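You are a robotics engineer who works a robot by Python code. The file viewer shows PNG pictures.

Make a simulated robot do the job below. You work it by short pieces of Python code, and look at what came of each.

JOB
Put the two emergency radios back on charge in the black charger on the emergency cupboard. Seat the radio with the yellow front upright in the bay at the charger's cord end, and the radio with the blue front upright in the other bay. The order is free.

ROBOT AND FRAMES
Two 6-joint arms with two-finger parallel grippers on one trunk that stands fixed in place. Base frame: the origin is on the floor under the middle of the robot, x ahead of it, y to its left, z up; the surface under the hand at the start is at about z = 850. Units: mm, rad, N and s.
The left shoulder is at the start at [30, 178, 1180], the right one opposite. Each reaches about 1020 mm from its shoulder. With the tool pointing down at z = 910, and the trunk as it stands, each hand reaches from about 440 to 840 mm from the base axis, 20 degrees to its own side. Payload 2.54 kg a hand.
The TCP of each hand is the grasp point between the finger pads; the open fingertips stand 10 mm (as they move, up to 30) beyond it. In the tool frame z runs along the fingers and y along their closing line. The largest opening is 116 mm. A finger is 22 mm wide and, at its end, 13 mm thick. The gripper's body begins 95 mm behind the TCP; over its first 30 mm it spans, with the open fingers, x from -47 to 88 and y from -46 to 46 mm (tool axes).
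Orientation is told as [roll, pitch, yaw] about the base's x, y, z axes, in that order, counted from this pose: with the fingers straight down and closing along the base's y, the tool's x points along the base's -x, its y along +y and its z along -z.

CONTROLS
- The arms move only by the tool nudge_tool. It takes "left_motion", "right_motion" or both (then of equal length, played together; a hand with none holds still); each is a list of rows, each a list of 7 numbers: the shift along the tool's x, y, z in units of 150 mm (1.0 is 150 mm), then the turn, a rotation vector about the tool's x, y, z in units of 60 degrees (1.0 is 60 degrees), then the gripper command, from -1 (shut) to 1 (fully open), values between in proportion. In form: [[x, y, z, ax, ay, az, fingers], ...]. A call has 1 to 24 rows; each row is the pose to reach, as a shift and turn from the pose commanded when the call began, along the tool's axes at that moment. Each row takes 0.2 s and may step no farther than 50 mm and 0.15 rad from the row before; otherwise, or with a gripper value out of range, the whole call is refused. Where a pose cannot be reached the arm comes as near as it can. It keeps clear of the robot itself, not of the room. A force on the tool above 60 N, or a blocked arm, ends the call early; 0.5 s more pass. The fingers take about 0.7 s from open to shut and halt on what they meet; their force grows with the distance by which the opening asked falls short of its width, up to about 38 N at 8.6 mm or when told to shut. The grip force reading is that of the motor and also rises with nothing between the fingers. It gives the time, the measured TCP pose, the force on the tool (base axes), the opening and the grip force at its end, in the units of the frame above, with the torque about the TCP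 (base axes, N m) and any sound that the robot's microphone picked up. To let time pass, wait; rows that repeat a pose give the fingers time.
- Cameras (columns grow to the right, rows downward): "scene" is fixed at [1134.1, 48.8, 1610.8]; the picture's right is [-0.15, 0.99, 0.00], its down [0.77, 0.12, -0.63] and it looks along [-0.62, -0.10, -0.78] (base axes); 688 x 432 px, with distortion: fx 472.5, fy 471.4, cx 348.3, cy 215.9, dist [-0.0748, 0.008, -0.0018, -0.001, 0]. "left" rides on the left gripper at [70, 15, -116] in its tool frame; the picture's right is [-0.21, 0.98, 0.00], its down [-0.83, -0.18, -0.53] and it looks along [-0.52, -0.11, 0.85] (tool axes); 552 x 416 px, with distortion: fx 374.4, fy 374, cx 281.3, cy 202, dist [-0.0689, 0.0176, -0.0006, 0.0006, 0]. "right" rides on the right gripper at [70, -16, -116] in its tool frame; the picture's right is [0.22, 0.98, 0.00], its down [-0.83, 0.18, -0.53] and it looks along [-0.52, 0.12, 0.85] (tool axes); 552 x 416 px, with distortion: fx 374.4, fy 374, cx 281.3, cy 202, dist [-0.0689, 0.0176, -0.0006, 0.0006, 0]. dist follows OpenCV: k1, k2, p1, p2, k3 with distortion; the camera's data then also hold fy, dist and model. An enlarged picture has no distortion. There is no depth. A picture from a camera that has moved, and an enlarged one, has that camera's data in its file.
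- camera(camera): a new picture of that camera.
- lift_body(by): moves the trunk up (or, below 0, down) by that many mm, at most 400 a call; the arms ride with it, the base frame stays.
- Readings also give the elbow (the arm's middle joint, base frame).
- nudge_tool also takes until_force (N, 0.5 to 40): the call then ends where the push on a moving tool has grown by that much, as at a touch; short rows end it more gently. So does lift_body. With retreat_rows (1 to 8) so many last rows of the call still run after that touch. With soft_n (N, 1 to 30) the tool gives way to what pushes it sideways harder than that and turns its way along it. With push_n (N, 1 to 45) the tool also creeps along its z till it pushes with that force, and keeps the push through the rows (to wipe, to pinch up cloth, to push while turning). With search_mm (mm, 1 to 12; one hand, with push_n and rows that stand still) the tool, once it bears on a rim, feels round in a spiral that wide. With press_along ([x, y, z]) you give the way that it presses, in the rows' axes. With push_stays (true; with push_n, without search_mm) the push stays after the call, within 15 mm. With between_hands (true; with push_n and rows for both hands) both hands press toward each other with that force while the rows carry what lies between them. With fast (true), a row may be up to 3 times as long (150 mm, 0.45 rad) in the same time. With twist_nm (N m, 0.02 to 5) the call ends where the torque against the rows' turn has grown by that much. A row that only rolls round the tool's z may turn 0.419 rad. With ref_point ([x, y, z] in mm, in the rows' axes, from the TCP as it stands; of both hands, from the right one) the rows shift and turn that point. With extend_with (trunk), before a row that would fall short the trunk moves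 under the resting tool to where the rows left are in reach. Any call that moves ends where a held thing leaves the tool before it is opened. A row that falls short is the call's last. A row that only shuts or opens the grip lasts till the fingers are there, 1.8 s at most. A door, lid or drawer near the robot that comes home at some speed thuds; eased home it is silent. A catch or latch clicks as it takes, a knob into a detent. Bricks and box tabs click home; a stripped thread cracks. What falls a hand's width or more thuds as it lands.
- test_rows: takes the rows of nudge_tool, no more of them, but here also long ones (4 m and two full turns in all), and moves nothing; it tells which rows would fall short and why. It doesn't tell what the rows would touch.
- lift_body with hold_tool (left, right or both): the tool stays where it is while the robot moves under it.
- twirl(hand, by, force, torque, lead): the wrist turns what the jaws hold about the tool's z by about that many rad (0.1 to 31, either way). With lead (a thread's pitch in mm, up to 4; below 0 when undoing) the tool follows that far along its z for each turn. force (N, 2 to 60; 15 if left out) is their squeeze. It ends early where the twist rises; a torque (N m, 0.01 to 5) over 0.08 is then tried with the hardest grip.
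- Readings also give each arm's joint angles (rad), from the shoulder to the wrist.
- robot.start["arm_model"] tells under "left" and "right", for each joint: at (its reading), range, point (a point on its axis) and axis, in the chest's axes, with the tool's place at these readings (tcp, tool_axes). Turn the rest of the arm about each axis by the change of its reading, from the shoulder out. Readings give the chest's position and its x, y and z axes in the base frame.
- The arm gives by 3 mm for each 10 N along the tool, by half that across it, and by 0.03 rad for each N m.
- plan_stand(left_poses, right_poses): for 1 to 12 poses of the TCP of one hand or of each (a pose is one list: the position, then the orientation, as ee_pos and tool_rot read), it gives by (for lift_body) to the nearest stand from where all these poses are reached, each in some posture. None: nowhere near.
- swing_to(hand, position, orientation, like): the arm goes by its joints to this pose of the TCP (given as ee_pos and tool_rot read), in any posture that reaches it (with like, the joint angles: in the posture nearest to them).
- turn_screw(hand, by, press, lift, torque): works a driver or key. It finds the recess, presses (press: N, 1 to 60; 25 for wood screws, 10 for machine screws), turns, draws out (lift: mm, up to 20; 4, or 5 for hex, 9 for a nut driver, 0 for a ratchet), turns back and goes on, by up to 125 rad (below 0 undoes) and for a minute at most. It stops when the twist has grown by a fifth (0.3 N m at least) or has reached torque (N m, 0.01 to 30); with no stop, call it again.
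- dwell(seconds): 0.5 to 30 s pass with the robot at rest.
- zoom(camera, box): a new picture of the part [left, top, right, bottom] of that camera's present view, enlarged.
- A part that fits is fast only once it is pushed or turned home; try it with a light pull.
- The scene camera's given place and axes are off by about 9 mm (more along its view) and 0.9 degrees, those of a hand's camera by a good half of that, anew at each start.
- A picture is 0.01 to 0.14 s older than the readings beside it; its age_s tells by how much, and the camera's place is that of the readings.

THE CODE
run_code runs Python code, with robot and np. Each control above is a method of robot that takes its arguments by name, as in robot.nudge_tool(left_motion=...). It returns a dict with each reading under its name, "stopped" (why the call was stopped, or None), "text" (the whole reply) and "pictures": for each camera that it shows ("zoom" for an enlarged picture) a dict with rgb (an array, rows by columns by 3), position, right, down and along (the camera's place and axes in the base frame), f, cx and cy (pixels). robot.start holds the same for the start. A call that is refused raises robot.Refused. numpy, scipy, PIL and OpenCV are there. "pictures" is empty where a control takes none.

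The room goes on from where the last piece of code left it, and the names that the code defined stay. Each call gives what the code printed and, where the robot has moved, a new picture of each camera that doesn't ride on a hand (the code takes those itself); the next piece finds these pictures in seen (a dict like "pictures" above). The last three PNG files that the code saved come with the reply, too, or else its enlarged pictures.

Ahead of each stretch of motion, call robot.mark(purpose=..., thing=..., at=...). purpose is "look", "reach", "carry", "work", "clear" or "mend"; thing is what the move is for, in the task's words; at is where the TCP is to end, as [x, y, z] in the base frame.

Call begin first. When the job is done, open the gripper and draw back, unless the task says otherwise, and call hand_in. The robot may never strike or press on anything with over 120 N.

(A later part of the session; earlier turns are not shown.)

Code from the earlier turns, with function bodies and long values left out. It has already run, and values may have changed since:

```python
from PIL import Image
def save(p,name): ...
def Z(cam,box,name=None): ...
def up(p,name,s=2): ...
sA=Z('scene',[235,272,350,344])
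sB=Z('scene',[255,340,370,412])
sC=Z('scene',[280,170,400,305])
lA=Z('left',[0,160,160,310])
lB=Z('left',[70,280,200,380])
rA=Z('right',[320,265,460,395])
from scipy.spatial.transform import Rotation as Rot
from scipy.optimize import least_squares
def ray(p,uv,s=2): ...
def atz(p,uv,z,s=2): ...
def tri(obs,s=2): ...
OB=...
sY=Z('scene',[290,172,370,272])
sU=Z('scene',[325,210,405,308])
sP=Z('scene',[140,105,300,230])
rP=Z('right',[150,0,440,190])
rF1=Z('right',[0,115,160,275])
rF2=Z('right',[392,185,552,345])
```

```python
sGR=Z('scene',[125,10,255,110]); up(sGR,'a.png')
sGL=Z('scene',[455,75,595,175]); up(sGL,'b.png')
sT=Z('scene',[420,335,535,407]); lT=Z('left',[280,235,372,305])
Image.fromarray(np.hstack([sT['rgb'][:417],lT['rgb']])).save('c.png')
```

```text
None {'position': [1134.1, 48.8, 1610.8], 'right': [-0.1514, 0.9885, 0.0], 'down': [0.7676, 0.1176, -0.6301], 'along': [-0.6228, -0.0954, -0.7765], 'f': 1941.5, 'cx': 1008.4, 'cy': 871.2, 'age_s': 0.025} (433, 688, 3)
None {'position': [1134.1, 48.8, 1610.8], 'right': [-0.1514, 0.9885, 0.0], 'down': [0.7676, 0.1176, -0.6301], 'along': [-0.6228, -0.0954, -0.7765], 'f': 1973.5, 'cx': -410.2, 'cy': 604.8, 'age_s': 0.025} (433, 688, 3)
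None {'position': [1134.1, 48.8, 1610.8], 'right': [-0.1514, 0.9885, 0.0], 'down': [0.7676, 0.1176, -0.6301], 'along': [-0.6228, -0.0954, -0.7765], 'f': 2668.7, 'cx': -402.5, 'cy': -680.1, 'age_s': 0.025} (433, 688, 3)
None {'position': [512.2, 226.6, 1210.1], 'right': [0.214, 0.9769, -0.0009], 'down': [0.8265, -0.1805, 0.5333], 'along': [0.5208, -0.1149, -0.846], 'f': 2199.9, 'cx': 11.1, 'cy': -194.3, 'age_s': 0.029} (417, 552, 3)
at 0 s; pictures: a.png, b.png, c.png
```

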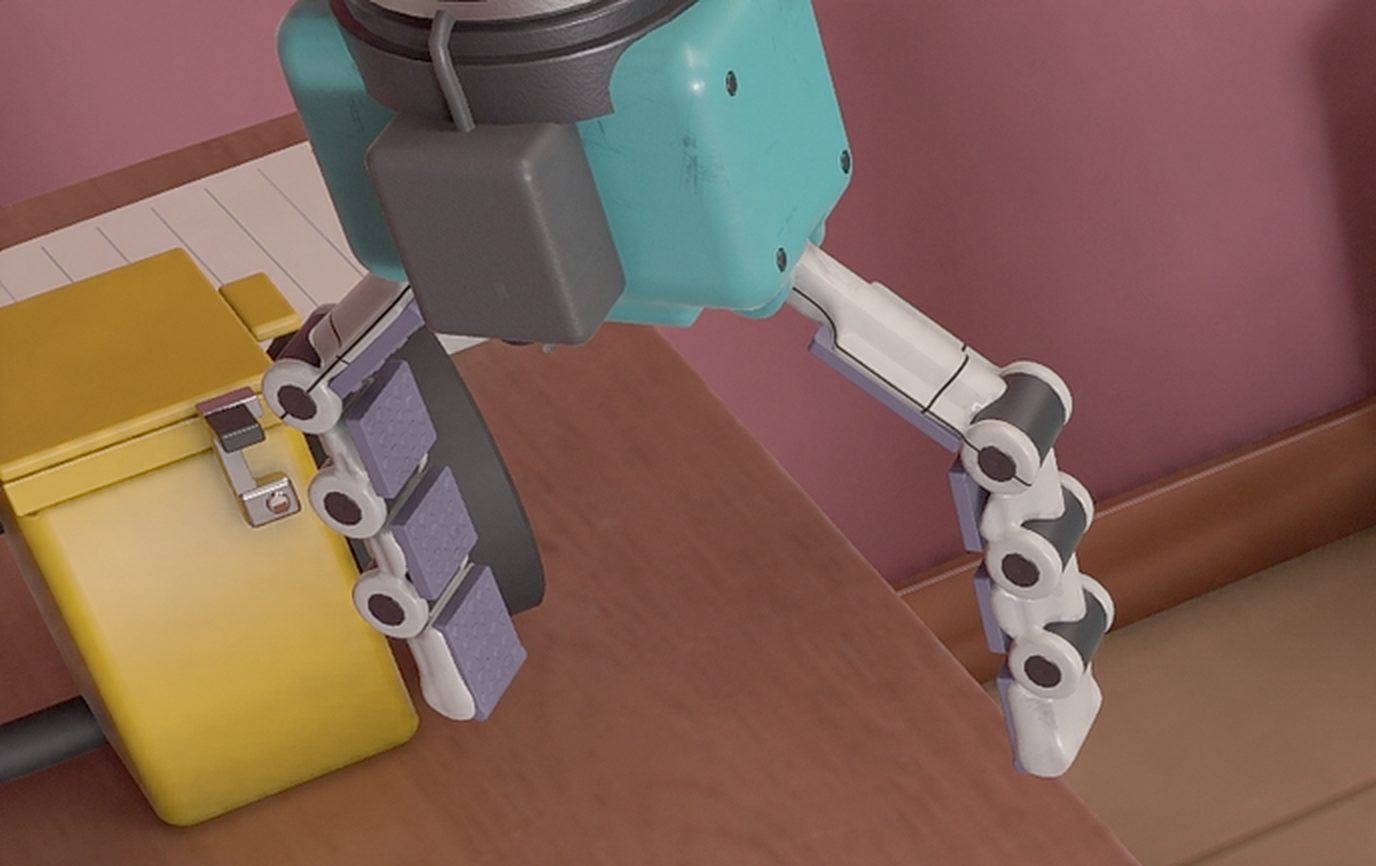

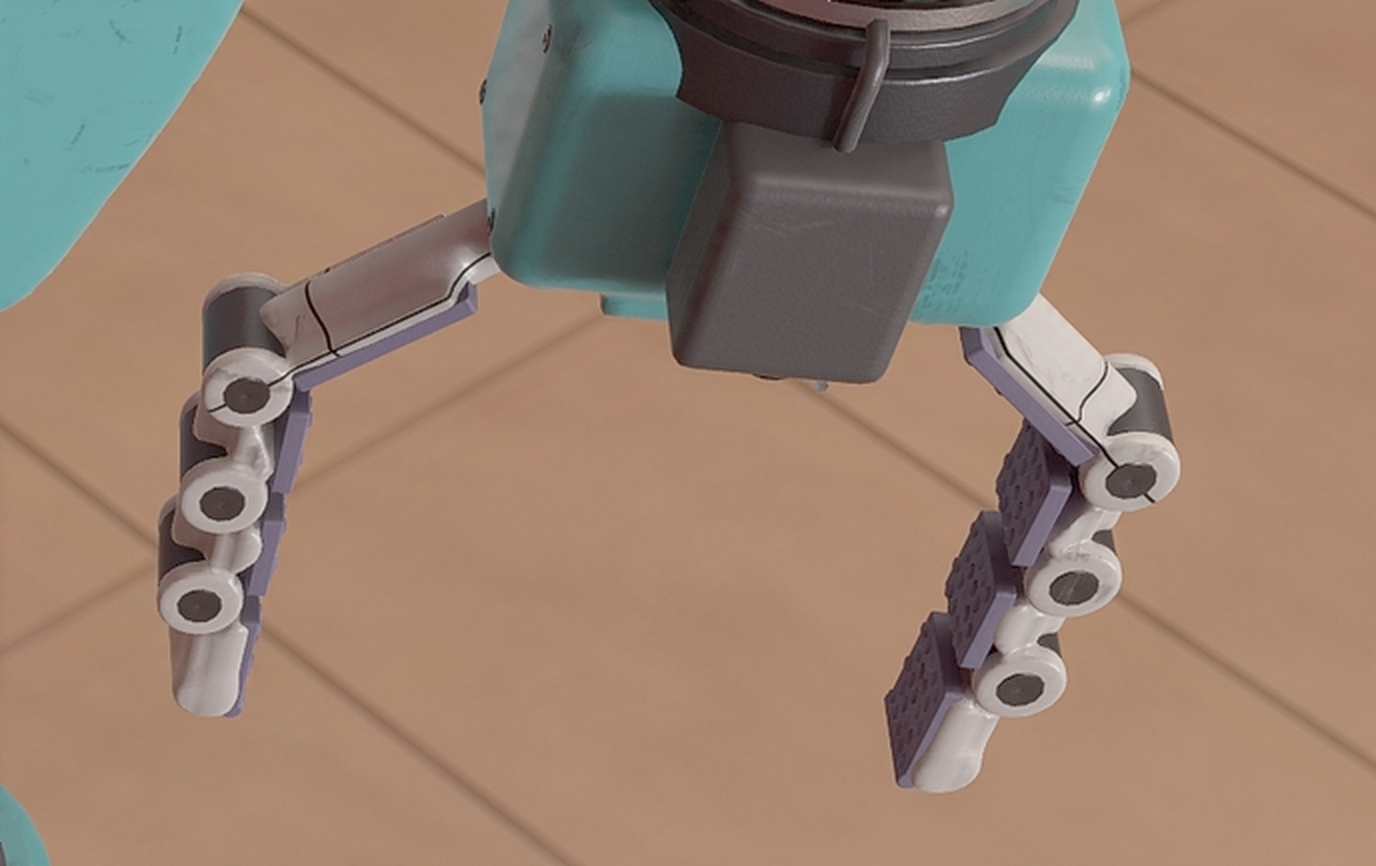

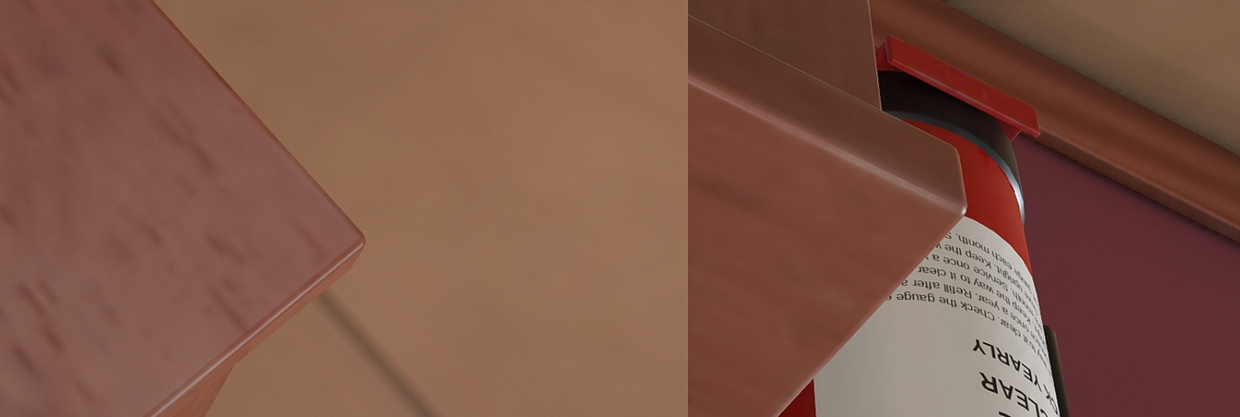

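```python
R0=np.diag([-1.,1,-1])
def toolR(rpy): return Rot.from_euler('xyz',rpy).as_matrix()@R0
def rpy_of(R): return Rot.from_matrix(R@R0.T).as_euler('xyz')
def pose(rd,h='right'): return np.array(rd[h+'_ee_pos'],float),toolR(rd[h+'_tool_rot'])
def camRT(p,c):
    R=np.array([p['right'],p['down'],p['along']],float).T
    U,_,Vt=np.linalg.svd(R);R=U@Vt
    return R@Rot.from_rotvec(c[3:]).as_matrix(), np.array(p['position'],float)+R@c[:3]
def proj(p,c,X,s=2):
    R,t=camRT(p,c); q=(np.asarray(X,float)-t)@R
    uv=np.stack([p['f']*q[...,0]/q[...,2]+p['cx'],p['f']*q[...,1]/q[...,2]+p['cy']],-1)
    return (uv+0.5)*s-0.5
def cray(p,c,uv,s=2):
    R,t=camRT(p,c);u=(uv[0]+0.5)/s-0.5; v=(uv[1]+0.5)/s-0.5
    d=R@np.array([(u-p['cx'])/p['f'],(v-p['cy'])/p['f'],1]);return t,d/np.linalg.norm(d)
def catz(p,c,uv,z,s=2):
    o,d=cray(p,c,uv,s);return o+d*(z-o[2])/d[2]
def Rz(a): return Rot.from_euler('z',a).as_matrix()
P={};PRI={};OBS=[]
def par(n,v,sig=None):
    P[n]=np.array(v,float).ravel()
    if sig is not None: PRI[n]=(P[n].copy(),np.array(sig,float)*np.ones(len(P[n])))
d2r=np.pi/180
par('scene',np.zeros(6),[5,5,9]+[0.6*d2r]*3)
par('left',np.zeros(6),[3,3,4]+[0.35*d2r]*3)
par('right',np.zeros(6),[3,3,4]+[0.35*d2r]*3)
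par('zt',[850],[10])
par('ch',[830,-90,900,44*d2r])
par('cs',[20.8,84,101.5,19,11.2],[5]*5) # half divider, bay outer, half length, half depth, half slot
def chp(P,l): return P['ch'][:3]+Rz(P['ch'][3])@np.array(l,float)
def chloc(P,k):
    a,b,c,h,s=P['cs'];m=(a+b)/2
    return {'A1':(-c,-h,0),'A2':(-c,h,0),'A3':(-b,h,0),'A4':(-b,-h,0),'M1':(-a,-h,0),'M2':(-a,h,0),'M3':(a,h,0),'M4':(a,-h,0),'B1':(b,-h,0),'B2':(b,h,0),'B3':(c,h,0),'B4':(c,-h,0),'S1':(-m-s,-h,0),'S2':(-m+s,-h,0),'S3':(m-s,-h,0),'S4':(m+s,-h,0)}[k]
def cname(p):
    if abs(p['position'][0]-1134.1)<.01: return 'scene'
    return 'left' if p['position'][1]>200 else 'right'
def ob(name,p,uv,fn,sig=2.5,s=2): OBS.append((name,p,cname(p),np.array(uv,float),fn,sig,s))
for k,o in OB.items():
    for p,uv in o: ob(k,p,uv,lambda P,k=k:chp(P,chloc(P,k)),3)
paper={'p1':((1183,512),(1047,274)),'p2':((591,846),(388,703)),'p3':((638,474),(346,150)),'p4':((747,595),(511,380)),'p5':((445,418),(50,6)),'p6':((1024,541),(845,313)),'p7':((695,722),(472,563)),'p8':((784,429),(534,70))}
for k,(a,b) in paper.items():
    par(k,atz(sP,a,850)[:2])
    for p,uv in((sP,a),(rP,b)): ob(k,p,uv,lambda P,k=k:np.r_[P[k],P['zt'][0]+0.3],1.2)
par('tc',atz(sT,(364,241),850,1)[:2])
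ob('tc',sT,(364,241),lambda P:np.r_[P['tc'],P['zt'][0]-1],2.5,1)
ob('tc',lT,(965-688,211),lambda P:np.r_[P['tc'],P['zt'][0]-1],3,1)
par('hx',[11],[2]);par('H1',[69,-20],[4,6]);par('H2',[69,-45],[4,10]);par('H3',[69,-70],[4,10])
def hinge(P,T,k,sx,sy): return T[0]+T[1]@np.array([sx*P['hx'][0],sy*P[k][0],P[k][1]])
TR0=pose(robot.start,'right');TL0=pose(robot.start,'left')
for p,T,sx,sy,uvs in [(sGR,TR0,-1,-1,[(386,608),(343,508),(297,402)]),(sGR,TR0,-1,1,[(1043,671),(1019,569),(996,464)]),(sGL,TL0,-1,-1,[(199,606),(222,504),(246,395)]),(sGL,TL0,-1,1,[(1021,690),(1076,588),(1133,481)]),(rF1,TR0,1,-1,[(399,243),(139,460)]),(rF2,TR0,1,1,[(638,287),(845,550)]),(lA,TL0,1,-1,[(379,477),(122,790)])]:
    for i,uv in enumerate(uvs): ob('H%d'%(i+1),p,uv,lambda P,T=T,k='H%d'%(i+1),sx=sx,sy=sy:hinge(P,T,k,sx,sy),2.0 if sx<0 else 3.5)
par('led',[730,-120,890]); ob('led',rA,(587,175),lambda P:P['led']); ob('led',lA,(291,628),lambda P:P['led'])
def solve(verbose=True):
    ks=list(P);ix=np.cumsum([0]+[len(P[k]) for k in ks])
    def un(x): return {k:x[ix[i]:ix[i+1]] for i,k in enumerate(ks)}
    def f(x):
        Q=un(x)
        r=[(proj(p,Q[c],fn(Q),s)-uv)/sig for n,p,c,uv,fn,sig,s in OBS]
        r+=[(Q[k]-m)/sg for k,(m,sg) in PRI.items()]
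        return np.concatenate(r)
    S=least_squares(f,np.concatenate([P[k] for k in ks]),x_scale='jac')
    sd=un(np.sqrt(np.diag(np.linalg.pinv(S.jac.T@S.jac))));P.update(un(S.x))
    print('cost',S.cost,len(S.fun))
    if verbose:
        for k in ks: print(k,np.round(P[k],4).tolist(),np.round(sd[k],3).tolist())
        for n,p,c,uv,fn,sig,s in OBS:
            e=proj(p,P[c],fn(P),s)-uv
            if np.linalg.norm(e)>1.8*sig: print('res',n,c,uv,e)
solve()
```

```text
cost 38.72916129143421 187
scene [3.5526, 4.6835, 3.8479, -0.0185, -0.0166, -0.004] [1.12, 2.327, 1.769, 0.002, 0.001, 0.001]
left [2.2742, 0.5533, 2.179, 0.0047, 0.0025, 0.0079] [0.949, 1.239, 1.979, 0.002, 0.002, 0.002]
right [0.1146, -0.3043, -4.8344, -0.0008, 0.0063, -0.0036] [0.444, 1.211, 1.89, 0.002, 0.002, 0.001]
zt [852.4156] [2.235]
ch [840.7744, -88.9482, 897.115, 0.7881] [0.549, 0.392, 2.252, 0.002]
cs [18.2256, 81.7135, 99.3943, 19.2753, 11.2714] [0.168, 0.185, 0.207, 0.088, 0.173]
p1 [473.9484, -191.2129] [0.709, 0.385]
p2 [630.0446, -331.2318] [0.599, 0.535]
p3 [485.3094, -368.3272] [0.722, 0.551]
p4 [529.4811, -317.1209] [0.657, 0.48]
p5 [470.9807, -439.3681] [0.778, 0.708]
p6 [494.1213, -237.716] [0.688, 0.398]
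p7 [581.0399, -316.284] [0.618, 0.495]
p8 [458.7333, -328.1659] [0.749, 0.479]
tc [845.9099, 214.9489] [0.857, 0.634]
hx [11.4943] [0.712]
H1 [70.6413, -20.0935] [0.157, 2.13]
H2 [71.1366, -44.1307] [0.158, 2.115]
H3 [71.8209, -68.1389] [0.184, 2.125]
led [747.7054, -117.5214, 883.2679] [0.709, 0.592, 2.283]
res A4 right [331. 352.] [-6.5  2.1]
res S1 scene [376. 485.] [ 6.71 -4.14]
res S3 scene [524. 238.] [ 5.72 -5.36]
res S4 scene [616. 372.] [ 5.18 -2.66]
at 0 s; pictures: none, as the robot has not moved
```

```python
def sdfray(o,d,c,R,half,r):
    o=(o-c)@R;d=d@R;t0=-o@d
    t=t0+np.linspace(-90,90,1801);q=np.abs(o+t[:,None]*d)-(half-r)
    return (np.linalg.norm(np.maximum(q,0),axis=1)+np.minimum(q.max(1),0)-r).min()
SIL={'Y':[(sY,[(511,335),(530,500),(548,650),(789,440),(794,600),(798,740),(740,793),(682,820),(650,790),(612,257),(635,249),(700,320),(770,397)]),(lA,[(300,97),(400,141),(60,113),(350,342),(100,620),(430,238)])],
'B':[(sU,[(499,350),(503,500),(508,655),(826,420),(804,715),(810,630),(760,772),(700,819),(650,789),(530,686),(605,238),(715,320),(805,386)]),(lA,[(850,309)])]}
FE={'Y':[(sY,{'k1':(642,286),'k2':(707,360),'tip':(537,55),'ab':(563,301),'r1':(560,603),'r2':(597,655),'r3':(610,778),'r5':(574,595),'r6':(613,645)})],
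'B':[(sU,{'k1':(656,285),'k2':(752,359),'tip':(550,68),'ab':(555,312),'r1':(554,616),'r2':(607,662),'r3':(607,789),'r4':(553,741),'r5':(568,605),'r6':(624,650)})]}
def rfe(s):
    W,D,H,r,k1,k2,kv,kh,au,av,ah,rw,rt,rz1,rz0=s
    return {'k1':(k1,kv,H+kh),'k2':(k2,kv,H+kh),'tip':(au,av,H+ah),'ab':(au,av,H),'r1':(-rw,-D/2-rt,rz1),'r2':(rw,-D/2-rt,rz1),'r3':(rw,-D/2-rt,rz0),'r4':(-rw,-D/2-rt,rz0),'r5':(-rw,-D/2,rz1),'r6':(rw,-D/2,rz1)}
def rres(c,R,s,sil,fe):
    out=[];F=rfe(s)
    for p,uvs in sil:
        for uv in uvs:
            o,d=cray(p,P[cname(p)],uv);out.append(sdfray(o,d,c+R@[0,0,s[2]/2],R,s[:3]/2,s[3]))
    for p,dd in fe:
        for k,uv in dd.items():
            X=c+R@np.array(F[k]);o,d=cray(p,P[cname(p)],uv)
            out+=list((proj(p,P[cname(p)],X)-uv)/2/p['f']*np.linalg.norm(X-o))
    return out
def f(x):
    out=[]
    for i,n in enumerate('YB'):
        out+=rres(np.r_[x[3*i:3*i+2],P['zt'][0]],Rz(x[3*i+2]),x[6:],SIL[n],FE[n])
    return out
S=least_squares(f,[645,-75,.75,710,0,.95,60,36,120,5,0,20,0,18,-20,-5,80,9,5,45,2],x_scale='jac',diff_step=1e-4)
print(S.x,np.degrees(S.x[[2,5]]));print(S.fun)
RX=S.x.copy()
for uv in [(0,100),(828,833)]: print('back edge',catz(rF1,P['right'],uv,852))
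```

```text
[653.08 -74.8    0.76 718.43  -1.6    0.95  58.03  33.61 124.12   5.79  -3.79  19.14   2.86  17.64 -21.62  -5.59  72.56   7.52   4.14  48.96  -0.39] [43.59 54.54]
[-0.41 -0.22 -0.18  0.34  0.19 -0.03 -0.03  0.09  0.04 -0.04  0.43 -0.39  0.35 -0.87 -0.23  0.37 -0.31  0.4  -0.24  0.05 -0.19 -0.1   0.28  0.03
  0.05 -0.04  0.36 -0.18  0.04  0.01 -0.61  0.07  0.34  0.41 -0.2   0.18 -0.47 -0.51 -0.34 -0.16 -0.04  0.3   0.13 -0.12 -0.13  0.36  0.68  0.33
 -0.93 -0.09  0.76  0.23 -0.13 -0.2   0.03  0.12 -0.06 -0.17 -0.33 -0.22  0.34  0.24  0.68  0.13 -0.35  0.38 -0.05 -0.03 -0.09 -0.16  0.4 ]
back edge [ 649.73 -615.21  852.  ]
back edge [ 822.59 -441.09  852.  ]
at 0 s; pictures: none, as the robot has not moved
```

```python
def ctri(obs,s=2):
    A=np.zeros((3,3));b=np.zeros(3);rs=[cray(p,P[cname(p)],uv,s) for p,uv in obs]
    for o,d in rs:
        M=np.eye(3)-np.outer(d,d);A+=M;b+=M@o
    x=np.linalg.solve(A,b)
    return x,[round(float(np.linalg.norm(np.cross(x-o,d))),2) for o,d in rs]
print('contact',ctri([(sA,(555,638)),(rA,(428,338))]))
def graspR(yaw,th):
    # columns: tool x,y,z in the radio's frame (u,v,z)
    L=np.array([[np.cos(th),0,np.sin(th)],[0,-1,0],[np.sin(th),0,-np.cos(th)]]).T
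    return Rz(yaw)@L
def row(T0,p,R,gap):
    return list(T0[1].T@(np.asarray(p)-T0[0])/150)+list(Rot.from_matrix(T0[1].T@R).as_rotvec()/(np.pi/3))+[float(np.clip(gap/58-1,-1,1))]
bay1=chp(P,(-50,0,-30));bay2=chp(P,(50,0,-30));print(bay1,bay2)
for th in (22,24,26,28):
    off=np.array([-5,0,121.]);rows=[]
    for c,y,dz in [([653.1,-74.8,852.4],43.6,110),([653.1,-74.8,852.4],43.6,0),(bay1,45.15,50),(bay1,45.15,0),([718.4,-1.6,852.4],54.5,110),([718.4,-1.6,852.4],54.5,0),(bay2,45.15,45),(bay2,45.15,0)]:
        rows.append(row(TR0,np.array(c)+Rz(y*d2r)@off+[0,0,dz],graspR(y*d2r,th*d2r),75))
    r=robot.test_rows(right_motion=rows);print(th,r['text'])
print(r.keys())
# the dark box on the gripper's -x side, in tool axes
def ontool(p,uv,T,x):
    o,d=cray(p,P[cname(p)],uv);o=T[1].T@(o-T[0]);d=T[1].T@d;return o+d*(x-o[0])/d[0]
for uv in [(745,180),(940,205),(880,380),(680,362),(848,145),(878,60)]: print(uv,ontool(sGL,uv,TL0,-46))
```

```text
contact (array([ 817.99, -123.11,  868.64]), [0.0, 0.0])
[ 805.51 -124.4   867.11] [876.03 -53.5  867.11]
22 every row is in reach
24 every row is in reach
26 every row is in reach
28 every row is in reach
dict_keys(['stopped', 'text', 'every row is in reach', 'pictures'])
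(745, 180) [ -46.    -15.34 -144.84]
(940, 205) [ -46.     12.65 -143.66]
(880, 380) [ -46.     14.56 -111.17]
(680, 362) [ -46.    -15.01 -110.87]
(848, 145) [ -46.     -3.11 -152.44]
(878, 60) [ -46.     -3.54 -166.96]
at 0 s; pictures: scene
```

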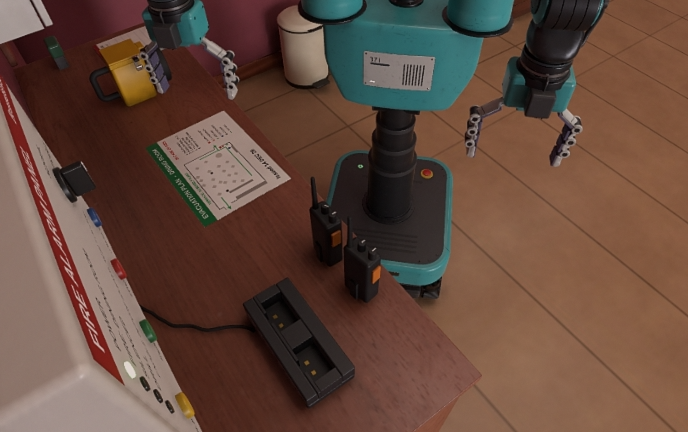

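```python
from scipy.spatial.transform import Slerp
cur=robot.start
def ease(n,a=0.3):
    t=(np.arange(n*20)+.5)/(n*20);v=np.minimum(1,np.minimum(t,1-t)/a);s=np.cumsum(v)/v.sum();return s[19::20]
def show(r):
    print('stop',r['stopped'],'t',r['time_s']);
    for k in ['right_ee_pos','right_tool_rot','right_force','right_ft_torque','right_finger_gap','right_finger_force','right_joint angles','chest position']: print(' ',k,r.get(k))
    for l in r['text'].split('\n'):
        if not l.startswith(('left_','right_','chest','trunk','time_s')): print('  >',l)
def play(path,**kw):
    global cur
    T=pose(cur);cur=robot.nudge_tool(right_motion=[row(T,*w) for w in path],**kw);show(cur);return cur
def line(p,R,gap,n,gap0=None,a=0.3):
    T=pose(cur);sl=Slerp([0,1],Rot.from_matrix([T[1],R]));g0=gap if gap0 is None else gap0
    return [(T[0]+(np.asarray(p)-T[0])*s,sl(min(s,1)).as_matrix(),g0+(gap-g0)*s) for s in ease(n,a)]
TH=26*d2r;OFF=np.array([-5,0,121.])
yY=RX[2];cY=np.r_[RX[:2],P['zt'][0]]
gY=cY+Rz(yY)@OFF;RY=graspR(yY,TH)
pre=gY-RY[:,2]*130
robot.mark(purpose='reach',thing='radio with the yellow front',at=gY.tolist())
r=play(line(pre,RY,70,22,116,a=0.2))
print(pre,rpy_of(RY),r['pictures'].keys())
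T1=pose(cur)
h1=Z('right',[0,0,552,416]);up(h1,'a.png')
s1=Z('scene',[220,70,420,300]);up(s1,'b.png')
```

```text
stop None t 5.5
  right_ee_pos [606.6, -118.9, 1092.2]
  right_tool_rot [0.0, 0.451, -2.381]
  right_force [1.4, -0.6, -0.5]
  right_ft_torque [0.0, 0.01, -0.02]
  right_finger_gap 70.9
  right_finger_force 0.1
  right_joint angles [0.03, 0.382, 0.0, 2.201, 0.33, 1.255, 2.299]
  chest position [2.8, -0.3, 1179.2]
  > right joints allow a turn about the tool's z of: [0.698, -5.236]
[ 608.18 -117.54 1090.26] [ 0.    0.45 -2.38] dict_keys([])
None {'position': [606.4, -98.2, 1227.5], 'right': [0.8126, -0.5749, 0.0958], 'down': [-0.5827, -0.8037, 0.1209], 'along': [0.0075, -0.1539, -0.988], 'f': 355.3, 'cx': 282.0, 'cy': 201.9, 'age_s': 0.035} (417, 552, 3)
None {'position': [1134.1, 48.8, 1610.8], 'right': [-0.1514, 0.9885, 0.0], 'down': [0.7676, 0.1176, -0.6301], 'along': [-0.6228, -0.0954, -0.7765], 'f': 879.1, 'cx': 397.2, 'cy': 274.8, 'age_s': 0.047} (433, 688, 3)
at 6 s; pictures: scene, a.png, b.png
```

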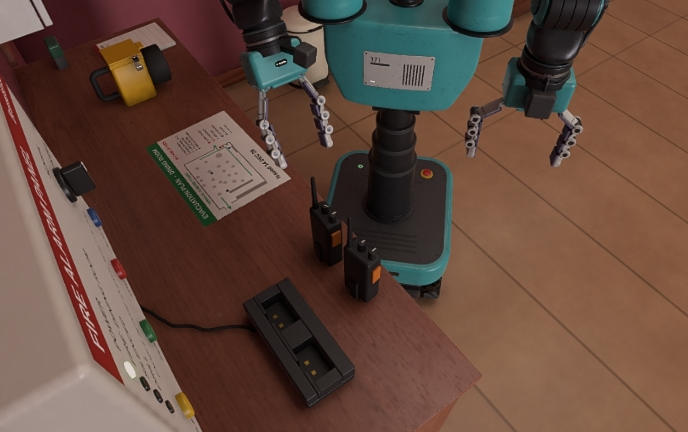

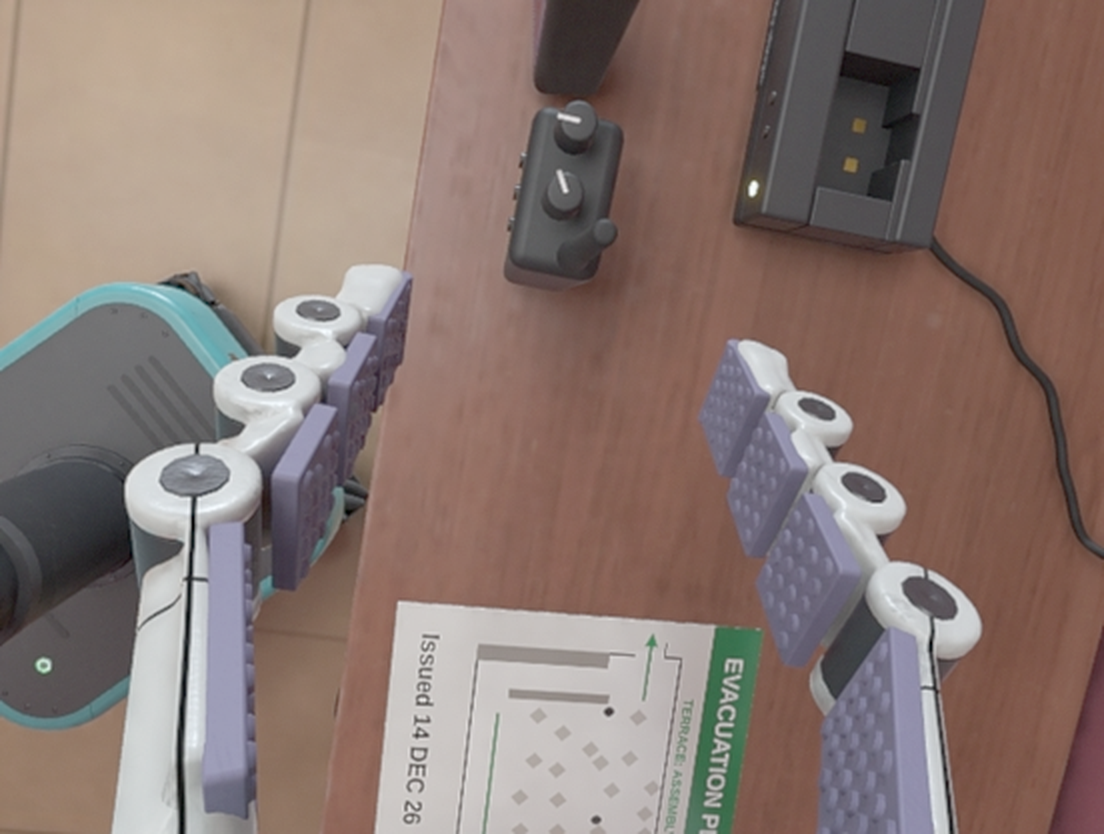

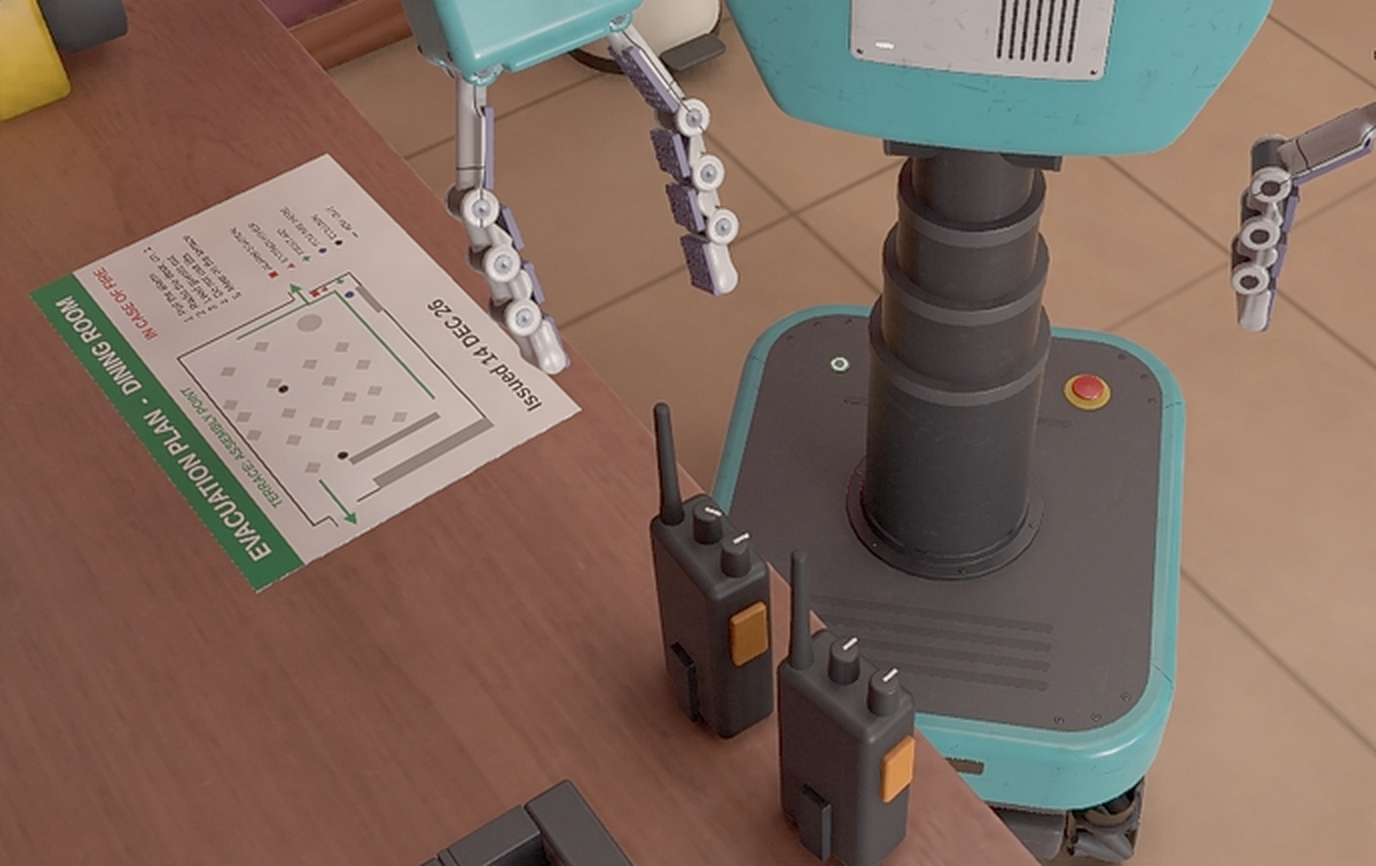

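```python
hY=Z('right',[225,25,340,150]);up(hY,'a.png')
hC=Z('right',[360,0,500,130]);up(hC,'b.png')
sG1=Z('scene',[245,85,345,175]);up(sG1,'c.png')
```

```text
None {'position': [606.4, -98.2, 1227.5], 'right': [0.8126, -0.5749, 0.0958], 'down': [-0.5827, -0.8037, 0.1209], 'along': [0.0075, -0.1539, -0.988], 'f': 1221.6, 'cx': 272.2, 'cy': 587.1, 'age_s': 0.035} (417, 552, 3)
None {'position': [606.4, -98.2, 1227.5], 'right': [0.8126, -0.5749, 0.0958], 'down': [-0.5827, -0.8037, 0.1209], 'along': [0.0075, -0.1539, -0.988], 'f': 1136.5, 'cx': -188.6, 'cy': 636.9, 'age_s': 0.035} (417, 552, 3)
None {'position': [1134.1, 48.8, 1610.8], 'right': [-0.1514, 0.9885, 0.0], 'down': [0.7676, 0.1176, -0.6301], 'along': [-0.6228, -0.0954, -0.7765], 'f': 2245.6, 'cx': 598.9, 'cy': 627.7, 'age_s': 0.047} (433, 688, 3)
at 6 s; pictures: a.png, b.png, c.png
```

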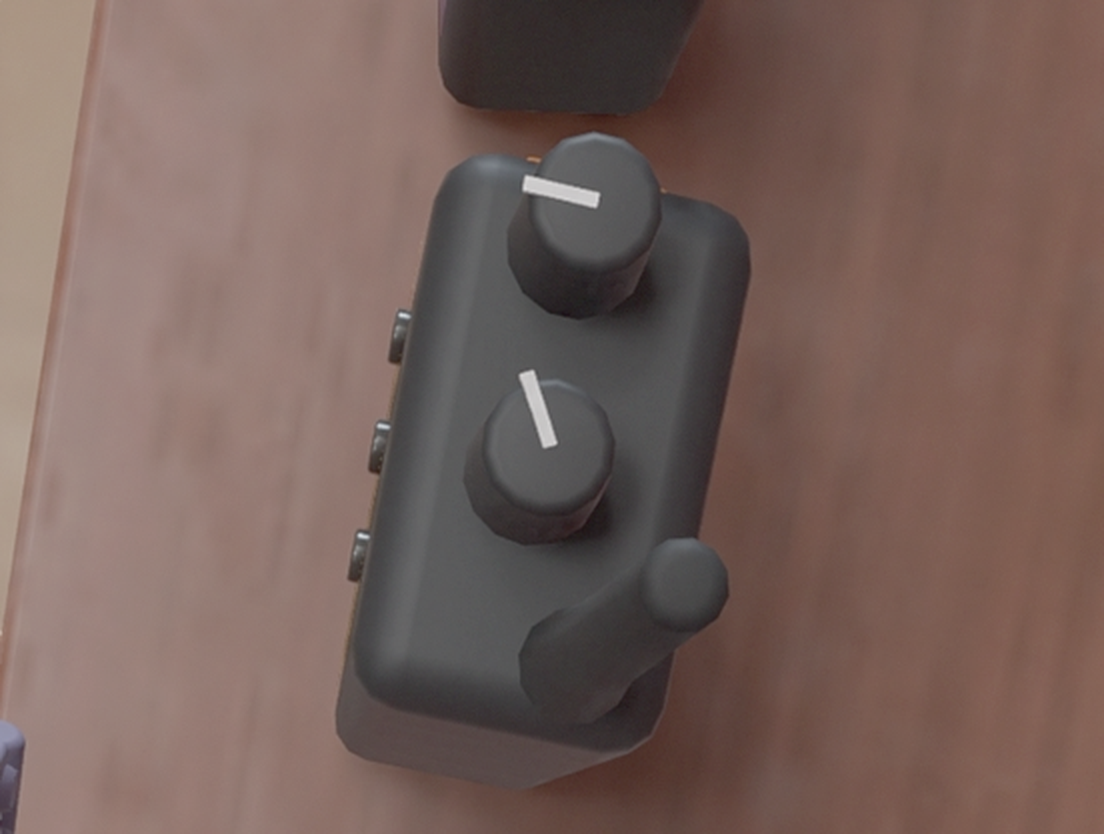

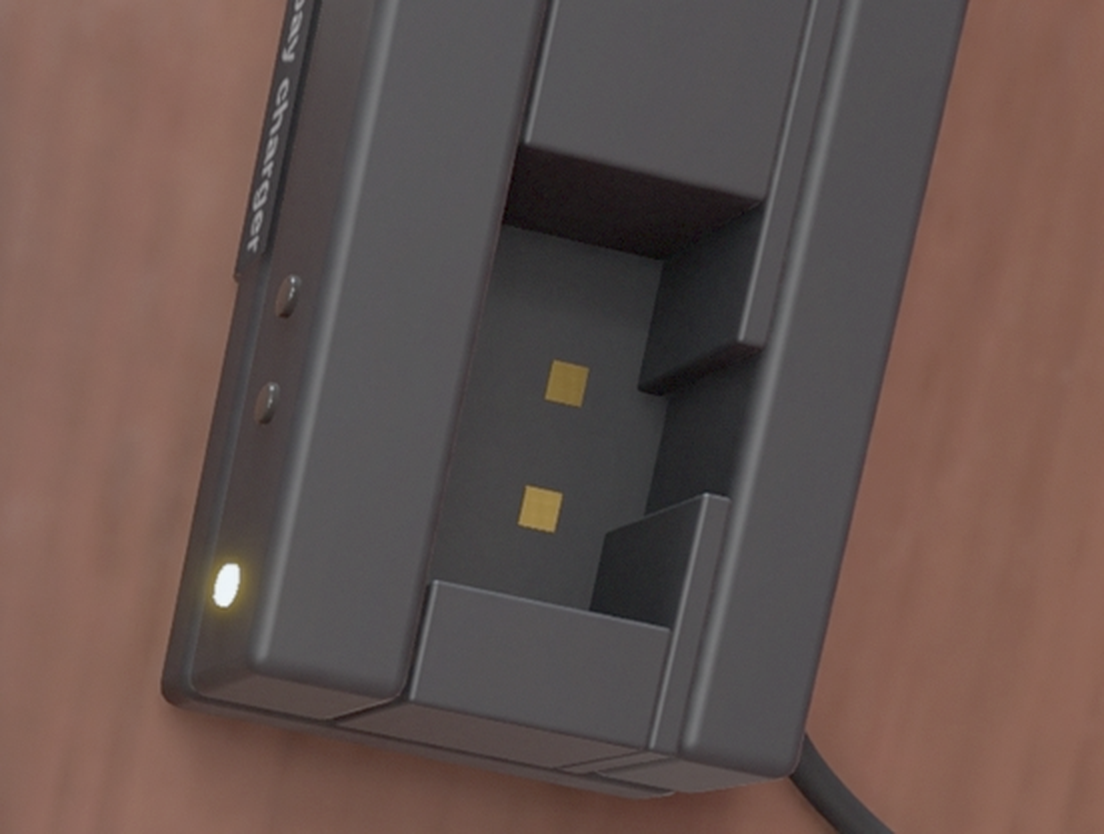

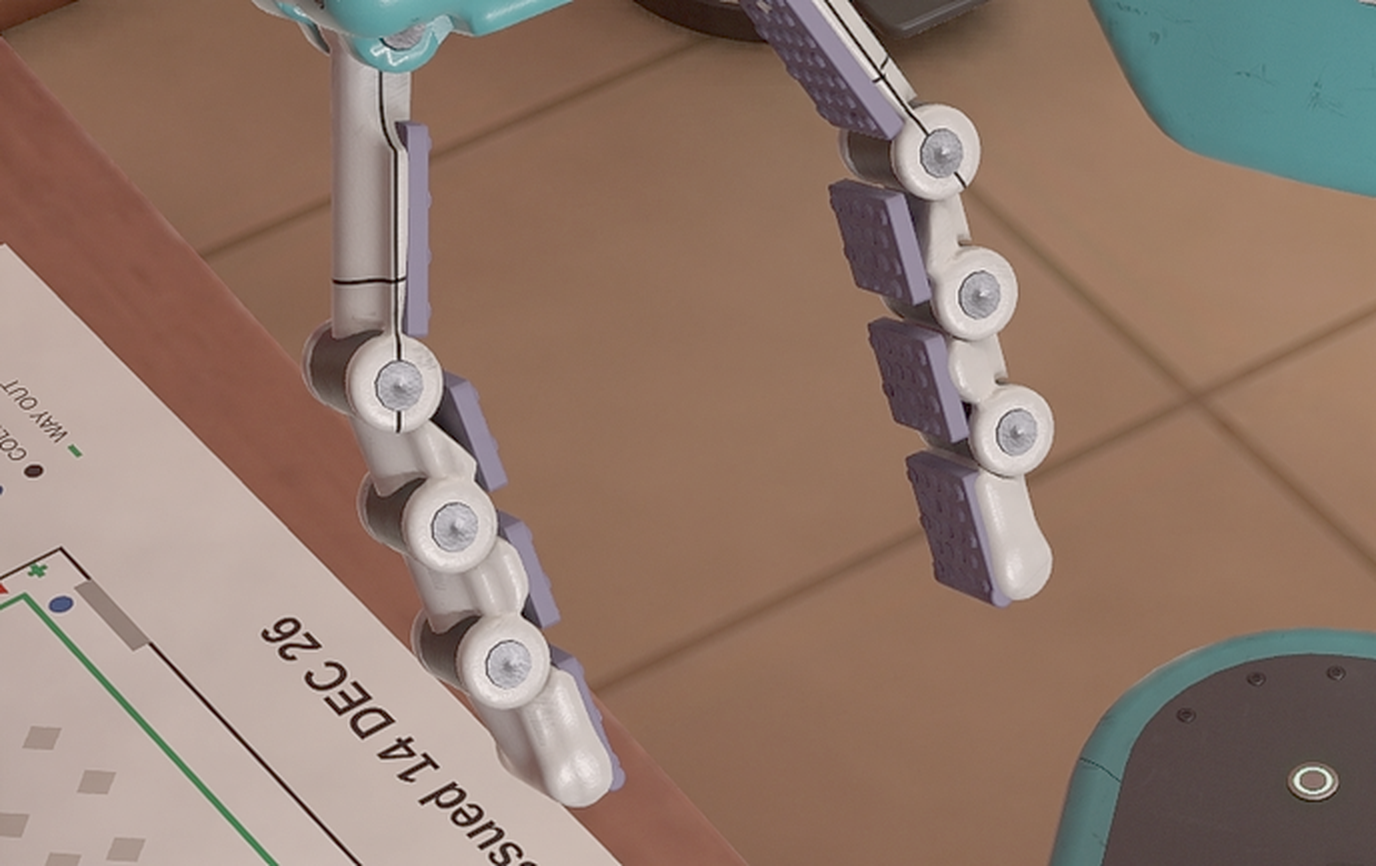

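```python
lL=Z('left',[0,200,92,290]);up(lL,'a.png')
hP=Z('right',[180,295,390,416]);up(hP,'b.png')
o,d=cray(lA,P['left'],(42,437));o=Rz(yY).T@(o-cY);d=Rz(yY).T@d;print(o+d*(18.5-o[1])/d[1])
```

```text
None {'position': [512.6, 226.9, 1209.9], 'right': [0.214, 0.9769, -0.0012], 'down': [0.827, -0.1805, 0.5325], 'along': [0.5199, -0.1149, -0.8465], 'f': 1662.8, 'cx': 1342.4, 'cy': 8.9, 'age_s': 0.019} (417, 552, 3)
None {'position': [606.4, -98.2, 1227.5], 'right': [0.8126, -0.5749, 0.0958], 'down': [-0.5827, -0.8037, 0.1209], 'along': [0.0075, -0.1539, -0.988], 'f': 957.6, 'cx': 266.4, 'cy': -167.2, 'age_s': 0.035} (417, 552, 3)
[ 12.    18.5  105.86]
at 6 s; pictures: a.png, b.png
```

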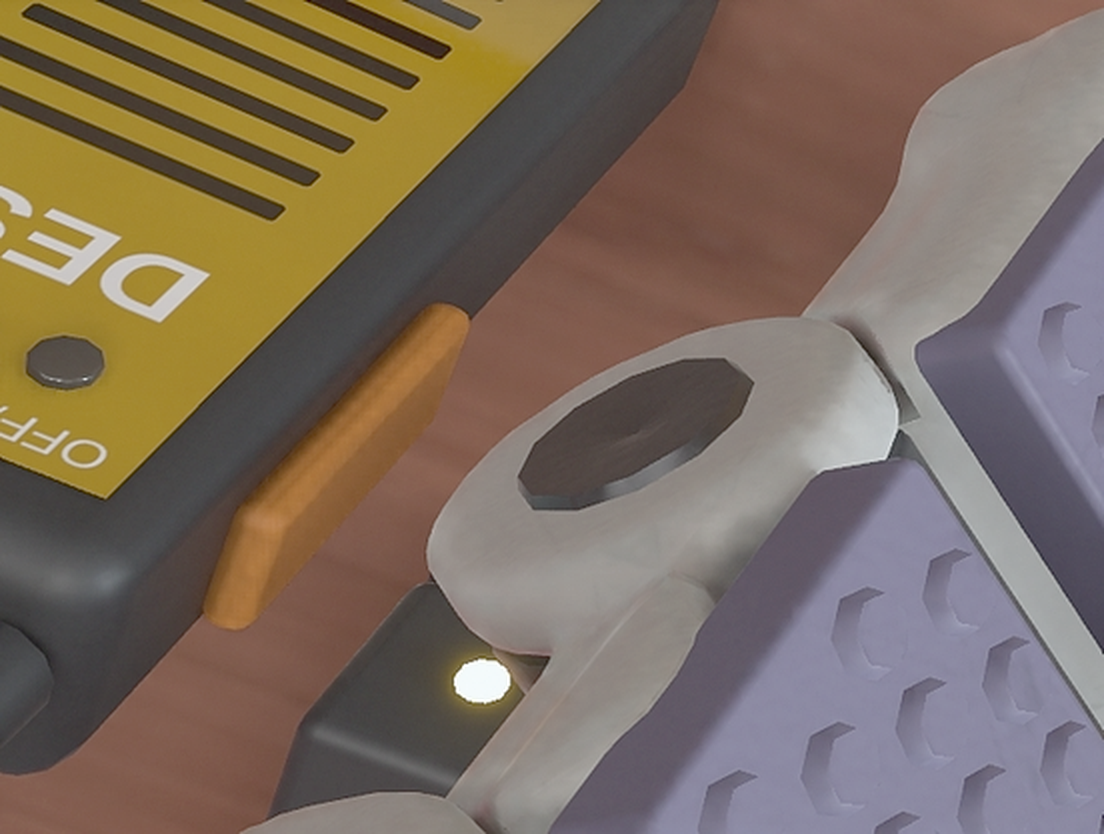

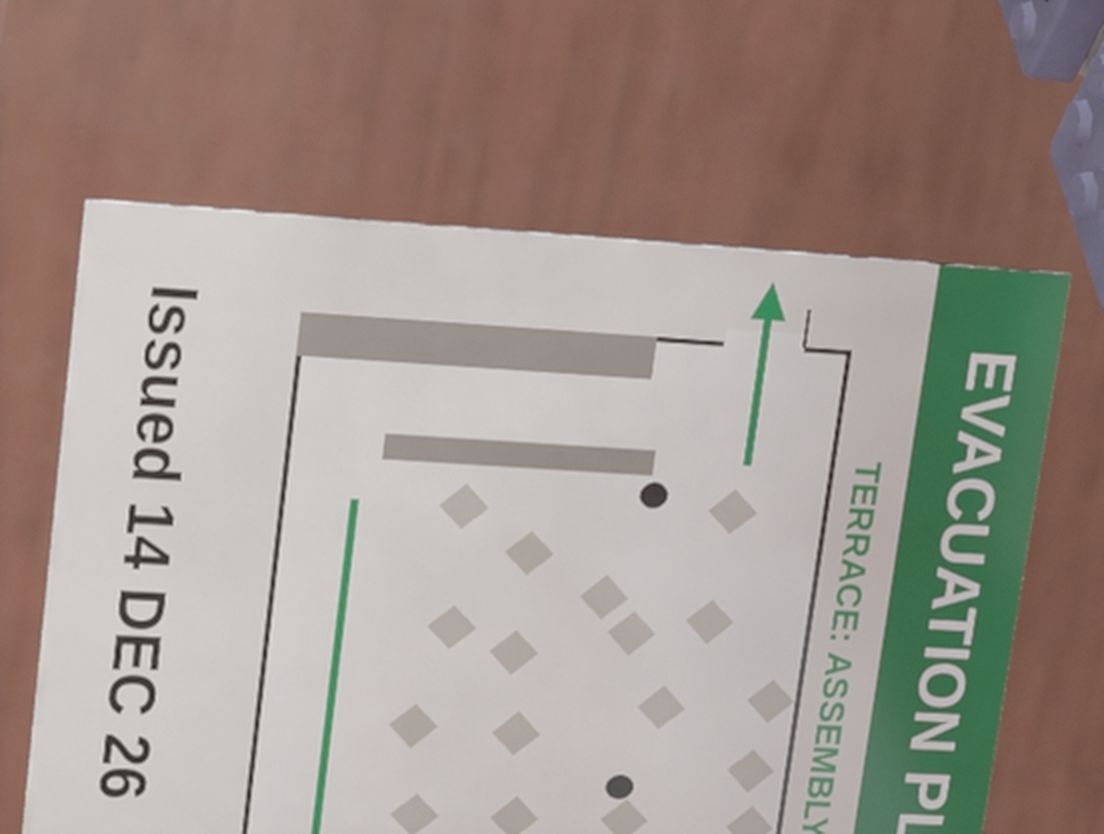

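```python
for k,uv in {'p1':(85,199),'p2':(1072,273),'p3':(619,787),'p4':(653,495),'p6':(301,312),'p7':(849,352),'p8':(414,815)}.items():
    ob(k,hP,uv,lambda P,k=k:np.r_[P[k],P['zt'][0]+0.3],2)
for k,uv in {'A1':(651,751),'A2':(410,700),'A3':(432,580),'A4':(670,629),'M1':(764,200),'M2':(526,146),'S1':(703,493),'S2':(737,342)}.items():
    ob(k,hC,uv,lambda P,k=k:chp(P,chloc(P,k)),3)
ob('led',hC,(227,584),lambda P:P['led'])
par('c1',[805,-135,868]);par('c2',[818,-123,868])
for k,p,uv in [('c1',sA,(484,533)),('c1',hC,(540,508)),('c2',sA,(555,638)),('c2',hC,(567,383)),('c2',rA,(428,338))]: ob(k,p,uv,lambda P,k=k:P[k],1.5)
par('G1',[48,-5]);par('G2',[48,-29]);par('G3',[48,-53])
for p,sy,uvs in [(sG1,1,[(508,665),(454,526),(398,384)]),(sG1,-1,[(1017,431),(979,295),(941,153)]),(h1,-1,[(318,310),(268,376),(195,474)]),(h1,1,[(819,408),(863,486),(930,597)])]:
    for i,uv in enumerate(uvs): ob('G%d'%(i+1),p,uv,lambda P,k='G%d'%(i+1),sy=sy:hinge(P,T1,k,1,sy),2)
for k,a,b in [('Yk1',(642,286),(549,445)),('Yk2',(707,360),(598,200)),('Ytip',(537,55),(685,584))]:
    par(k,ctri([(sY,a),(hY,b)])[0]);print(k,ctri([(sY,a),(hY,b)]))
    for p,uv in((sY,a),(hY,b)): ob(k,p,uv,lambda P,k=k:P[k],2)
solve()
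SIL['Y'].append((hY,[(426,260),(385,480),(362,612),(741,320),(712,480),(668,680),(690,198),(510,155),(440,773)]))
SIL['B'].append((hY,[(540,112),(610,114),(438,30),(680,52)]))
FE['Y'].append((hY,{'k1':(549,445),'k2':(598,200),'tip':(685,584)}))
S=least_squares(f,RX,x_scale='jac',diff_step=1e-4)
print(S.x,np.degrees(S.x[[2,5]]));print(S.fun)
RX=S.x.copy()
print('tip',ontool(h1,(411,275),T1,11),ontool(h1,(728,341),T1,11),ontool(rF1,(762,132),TR0,11),ontool(rF2,(331,70),TR0,11))
```

```text
Yk1 (array([649.51, -76.8 , 994.68]), [1.64, 1.64])
Yk2 (array([666.01, -60.99, 995.19]), [1.78, 1.78])
Ytip (array([ 642.17,  -95.1 , 1049.83]), [1.53, 1.53])
cost 855.6247575003814 265
scene [2.2459, 8.2338, 2.7033, -0.0152, -0.0159, -0.003] [0.845, 0.846, 0.908, 0.001, 0.001, 0.0]
left [0.4005, 0.125, 3.2057, 0.0042, 0.0061, 0.0113] [0.745, 0.569, 1.191, 0.001, 0.001, 0.002]
right [-0.1183, -0.8741, -5.0338, 0.0021, 0.0029, -0.0035] [0.163, 0.494, 0.896, 0.001, 0.001, 0.001]
zt [851.6781] [0.831]
ch [841.1885, -90.3478, 894.7183, 0.7878] [0.166, 0.238, 0.722, 0.001]
cs [18.2813, 81.8897, 99.6937, 19.3247, 11.276] [0.149, 0.151, 0.166, 0.077, 0.151]
p1 [473.3189, -192.3579] [0.318, 0.266]
p2 [629.5703, -332.6112] [0.324, 0.265]
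p3 [484.3559, -369.5582] [0.344, 0.287]
p4 [528.7585, -318.2913] [0.324, 0.264]
p5 [469.6019, -441.2161] [0.389, 0.331]
p6 [493.5141, -238.8427] [0.317, 0.258]
p7 [580.5194, -317.5478] [0.32, 0.259]
p8 [455.3389, -332.6464] [0.342, 0.281]
tc [846.8053, 214.286] [0.681, 0.591]
hx [12.7766] [0.257]
H1 [70.5821, -20.2285] [0.148, 0.972]
H2 [71.0476, -44.1296] [0.147, 0.957]
H3 [71.8933, -68.195] [0.183, 1.028]
led [748.6249, -118.4261, 880.3842] [0.423, 0.333, 0.946]
c1 [804.3703, -138.3527, 867.3696] [0.226, 0.262, 0.793]
c2 [818.4793, -124.4169, 866.6537] [0.217, 0.247, 0.759]
G1 [48.153, -2.5238] [0.191, 0.808]
G2 [48.4842, -26.5891] [0.181, 0.828]
G3 [49.0107, -50.642] [0.17, 0.856]
Yk1 [649.9559, -76.5459, 994.0666] [0.262, 0.24, 0.885]
Yk2 [666.553, -60.7856, 994.6183] [0.258, 0.243, 0.868]
Ytip [642.6452, -95.0766, 1049.0246] [0.255, 0.246, 0.857]
res A4 scene [314. 371.] [-4.16  4.44]
res A4 right [331. 352.] [-6.54  2.95]
res M1 scene [544. 713.] [-5.11  3.89]
res M4 scene [452. 108.] [-3.9   4.65]
res B1 scene [711. 495.] [-5.24  1.74]
res S1 scene [376. 485.] [ 5.68 -2.46]
res S3 scene [524. 238.] [ 4.76 -5.12]
res p1 right [1047.  274.] [1.13 2.56]
res p2 right [388. 703.] [1.87 2.69]
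res p3 right [346. 150.] [1.66 2.11]
res p4 right [511. 380.] [1.87 2.17]
res p6 right [845. 313.] [1.13 2.43]
res p7 right [472. 563.] [1.86 1.78]
res p8 scene [784. 429.] [-6.86 -6.65]
res p8 right [534.  70.] [ -9.82 -13.04]
res H1 scene [386. 608.] [3.56 3.06]
res H2 scene [343. 508.] [4.   2.61]
res H3 scene [297. 402.] [3.25 2.32]
res H2 scene [1019.  569.] [3.34 4.  ]
res H3 scene [996. 464.] [4.02 2.84]
res H1 scene [199. 606.] [ 2.33 -4.22]
res H2 scene [222. 504.] [ 3.3  -4.09]
res H3 scene [246. 395.] [ 2.52 -3.68]
res H1 right [399. 243.] [11.57 -2.64]
res H2 right [139. 460.] [15.63 -4.02]
res H1 right [638. 287.] [20.7  0.9]
res H2 right [845. 550.] [22.77 -0.09]
res p1 right [ 85. 199.] [-1.52  4.75]
res p2 right [1072.  273.] [0.35 4.56]
res p3 right [619. 787.] [1.17 8.71]
res p4 right [653. 495.] [0.91 7.16]
res p6 right [301. 312.] [-1.32  6.16]
res p7 right [849. 352.] [-0.02  6.06]
res p8 right [414. 815.] [ -1.29 -63.07]
res A1 right [651. 751.] [-5.91 -2.71]
res M2 right [526. 146.] [-5.58 -0.88]
res c2 right [567. 383.] [-2.14  2.2 ]
res c2 right [428. 338.] [1.47 3.62]
res G1 right [318. 310.] [-6.54  0.93]
res G2 right [268. 376.] [-6.5   1.82]
res G3 right [195. 474.] [-8.63  1.9 ]
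res G1 right [819. 408.] [-5.84  1.41]
res G2 right [863. 486.] [-4.84  1.46]
res G3 right [930. 597.] [-6.94  0.97]
res Yk2 scene [707. 360.] [-4.09  0.69]
res Ytip scene [537.  55.] [-3.63  0.17]
[653.61 -75.73   0.76 719.15  -2.4    0.95  56.85  33.18 123.69   4.32  -3.12  19.84   2.11  18.97 -21.4   -5.84  73.19   7.54   4.32  48.77  -0.34] [43.66 54.62]
[-0.57 -0.4  -0.39  0.41  0.27  0.04  0.   -0.51 -0.21  0.03  0.1  -0.39  0.26  0.27  0.83  0.92 -0.29  0.14  0.35 -0.27 -0.57 -0.82  0.3   0.62
  0.21  0.06  0.08 -0.13 -0.4  -0.12 -0.49  0.3  -0.2   0.04 -0.24  0.87 -0.23  0.18 -0.02 -0.52  0.03  0.4   0.49 -0.15  0.3  -0.46 -0.26 -0.26
 -0.42 -0.26 -0.77 -0.02 -0.57 -0.39 -0.36  0.04  0.33  0.17  0.08 -0.58  0.18  0.39 -0.07 -1.18 -0.42  1.54  0.11  0.04 -0.2   0.35  0.16 -0.09
 -0.2   0.04  0.07 -0.21 -0.21  0.02 -0.18  0.34  0.31  0.64  0.21 -0.4   0.42 -0.06  0.13 -0.21  0.03  0.25]
tip [ 11.   -35.24  25.85] [11.   37.05 25.39] [ 11.   -59.09   6.42] [11.   56.81  5.86]
at 6 s; pictures: none, as the robot has not moved
```

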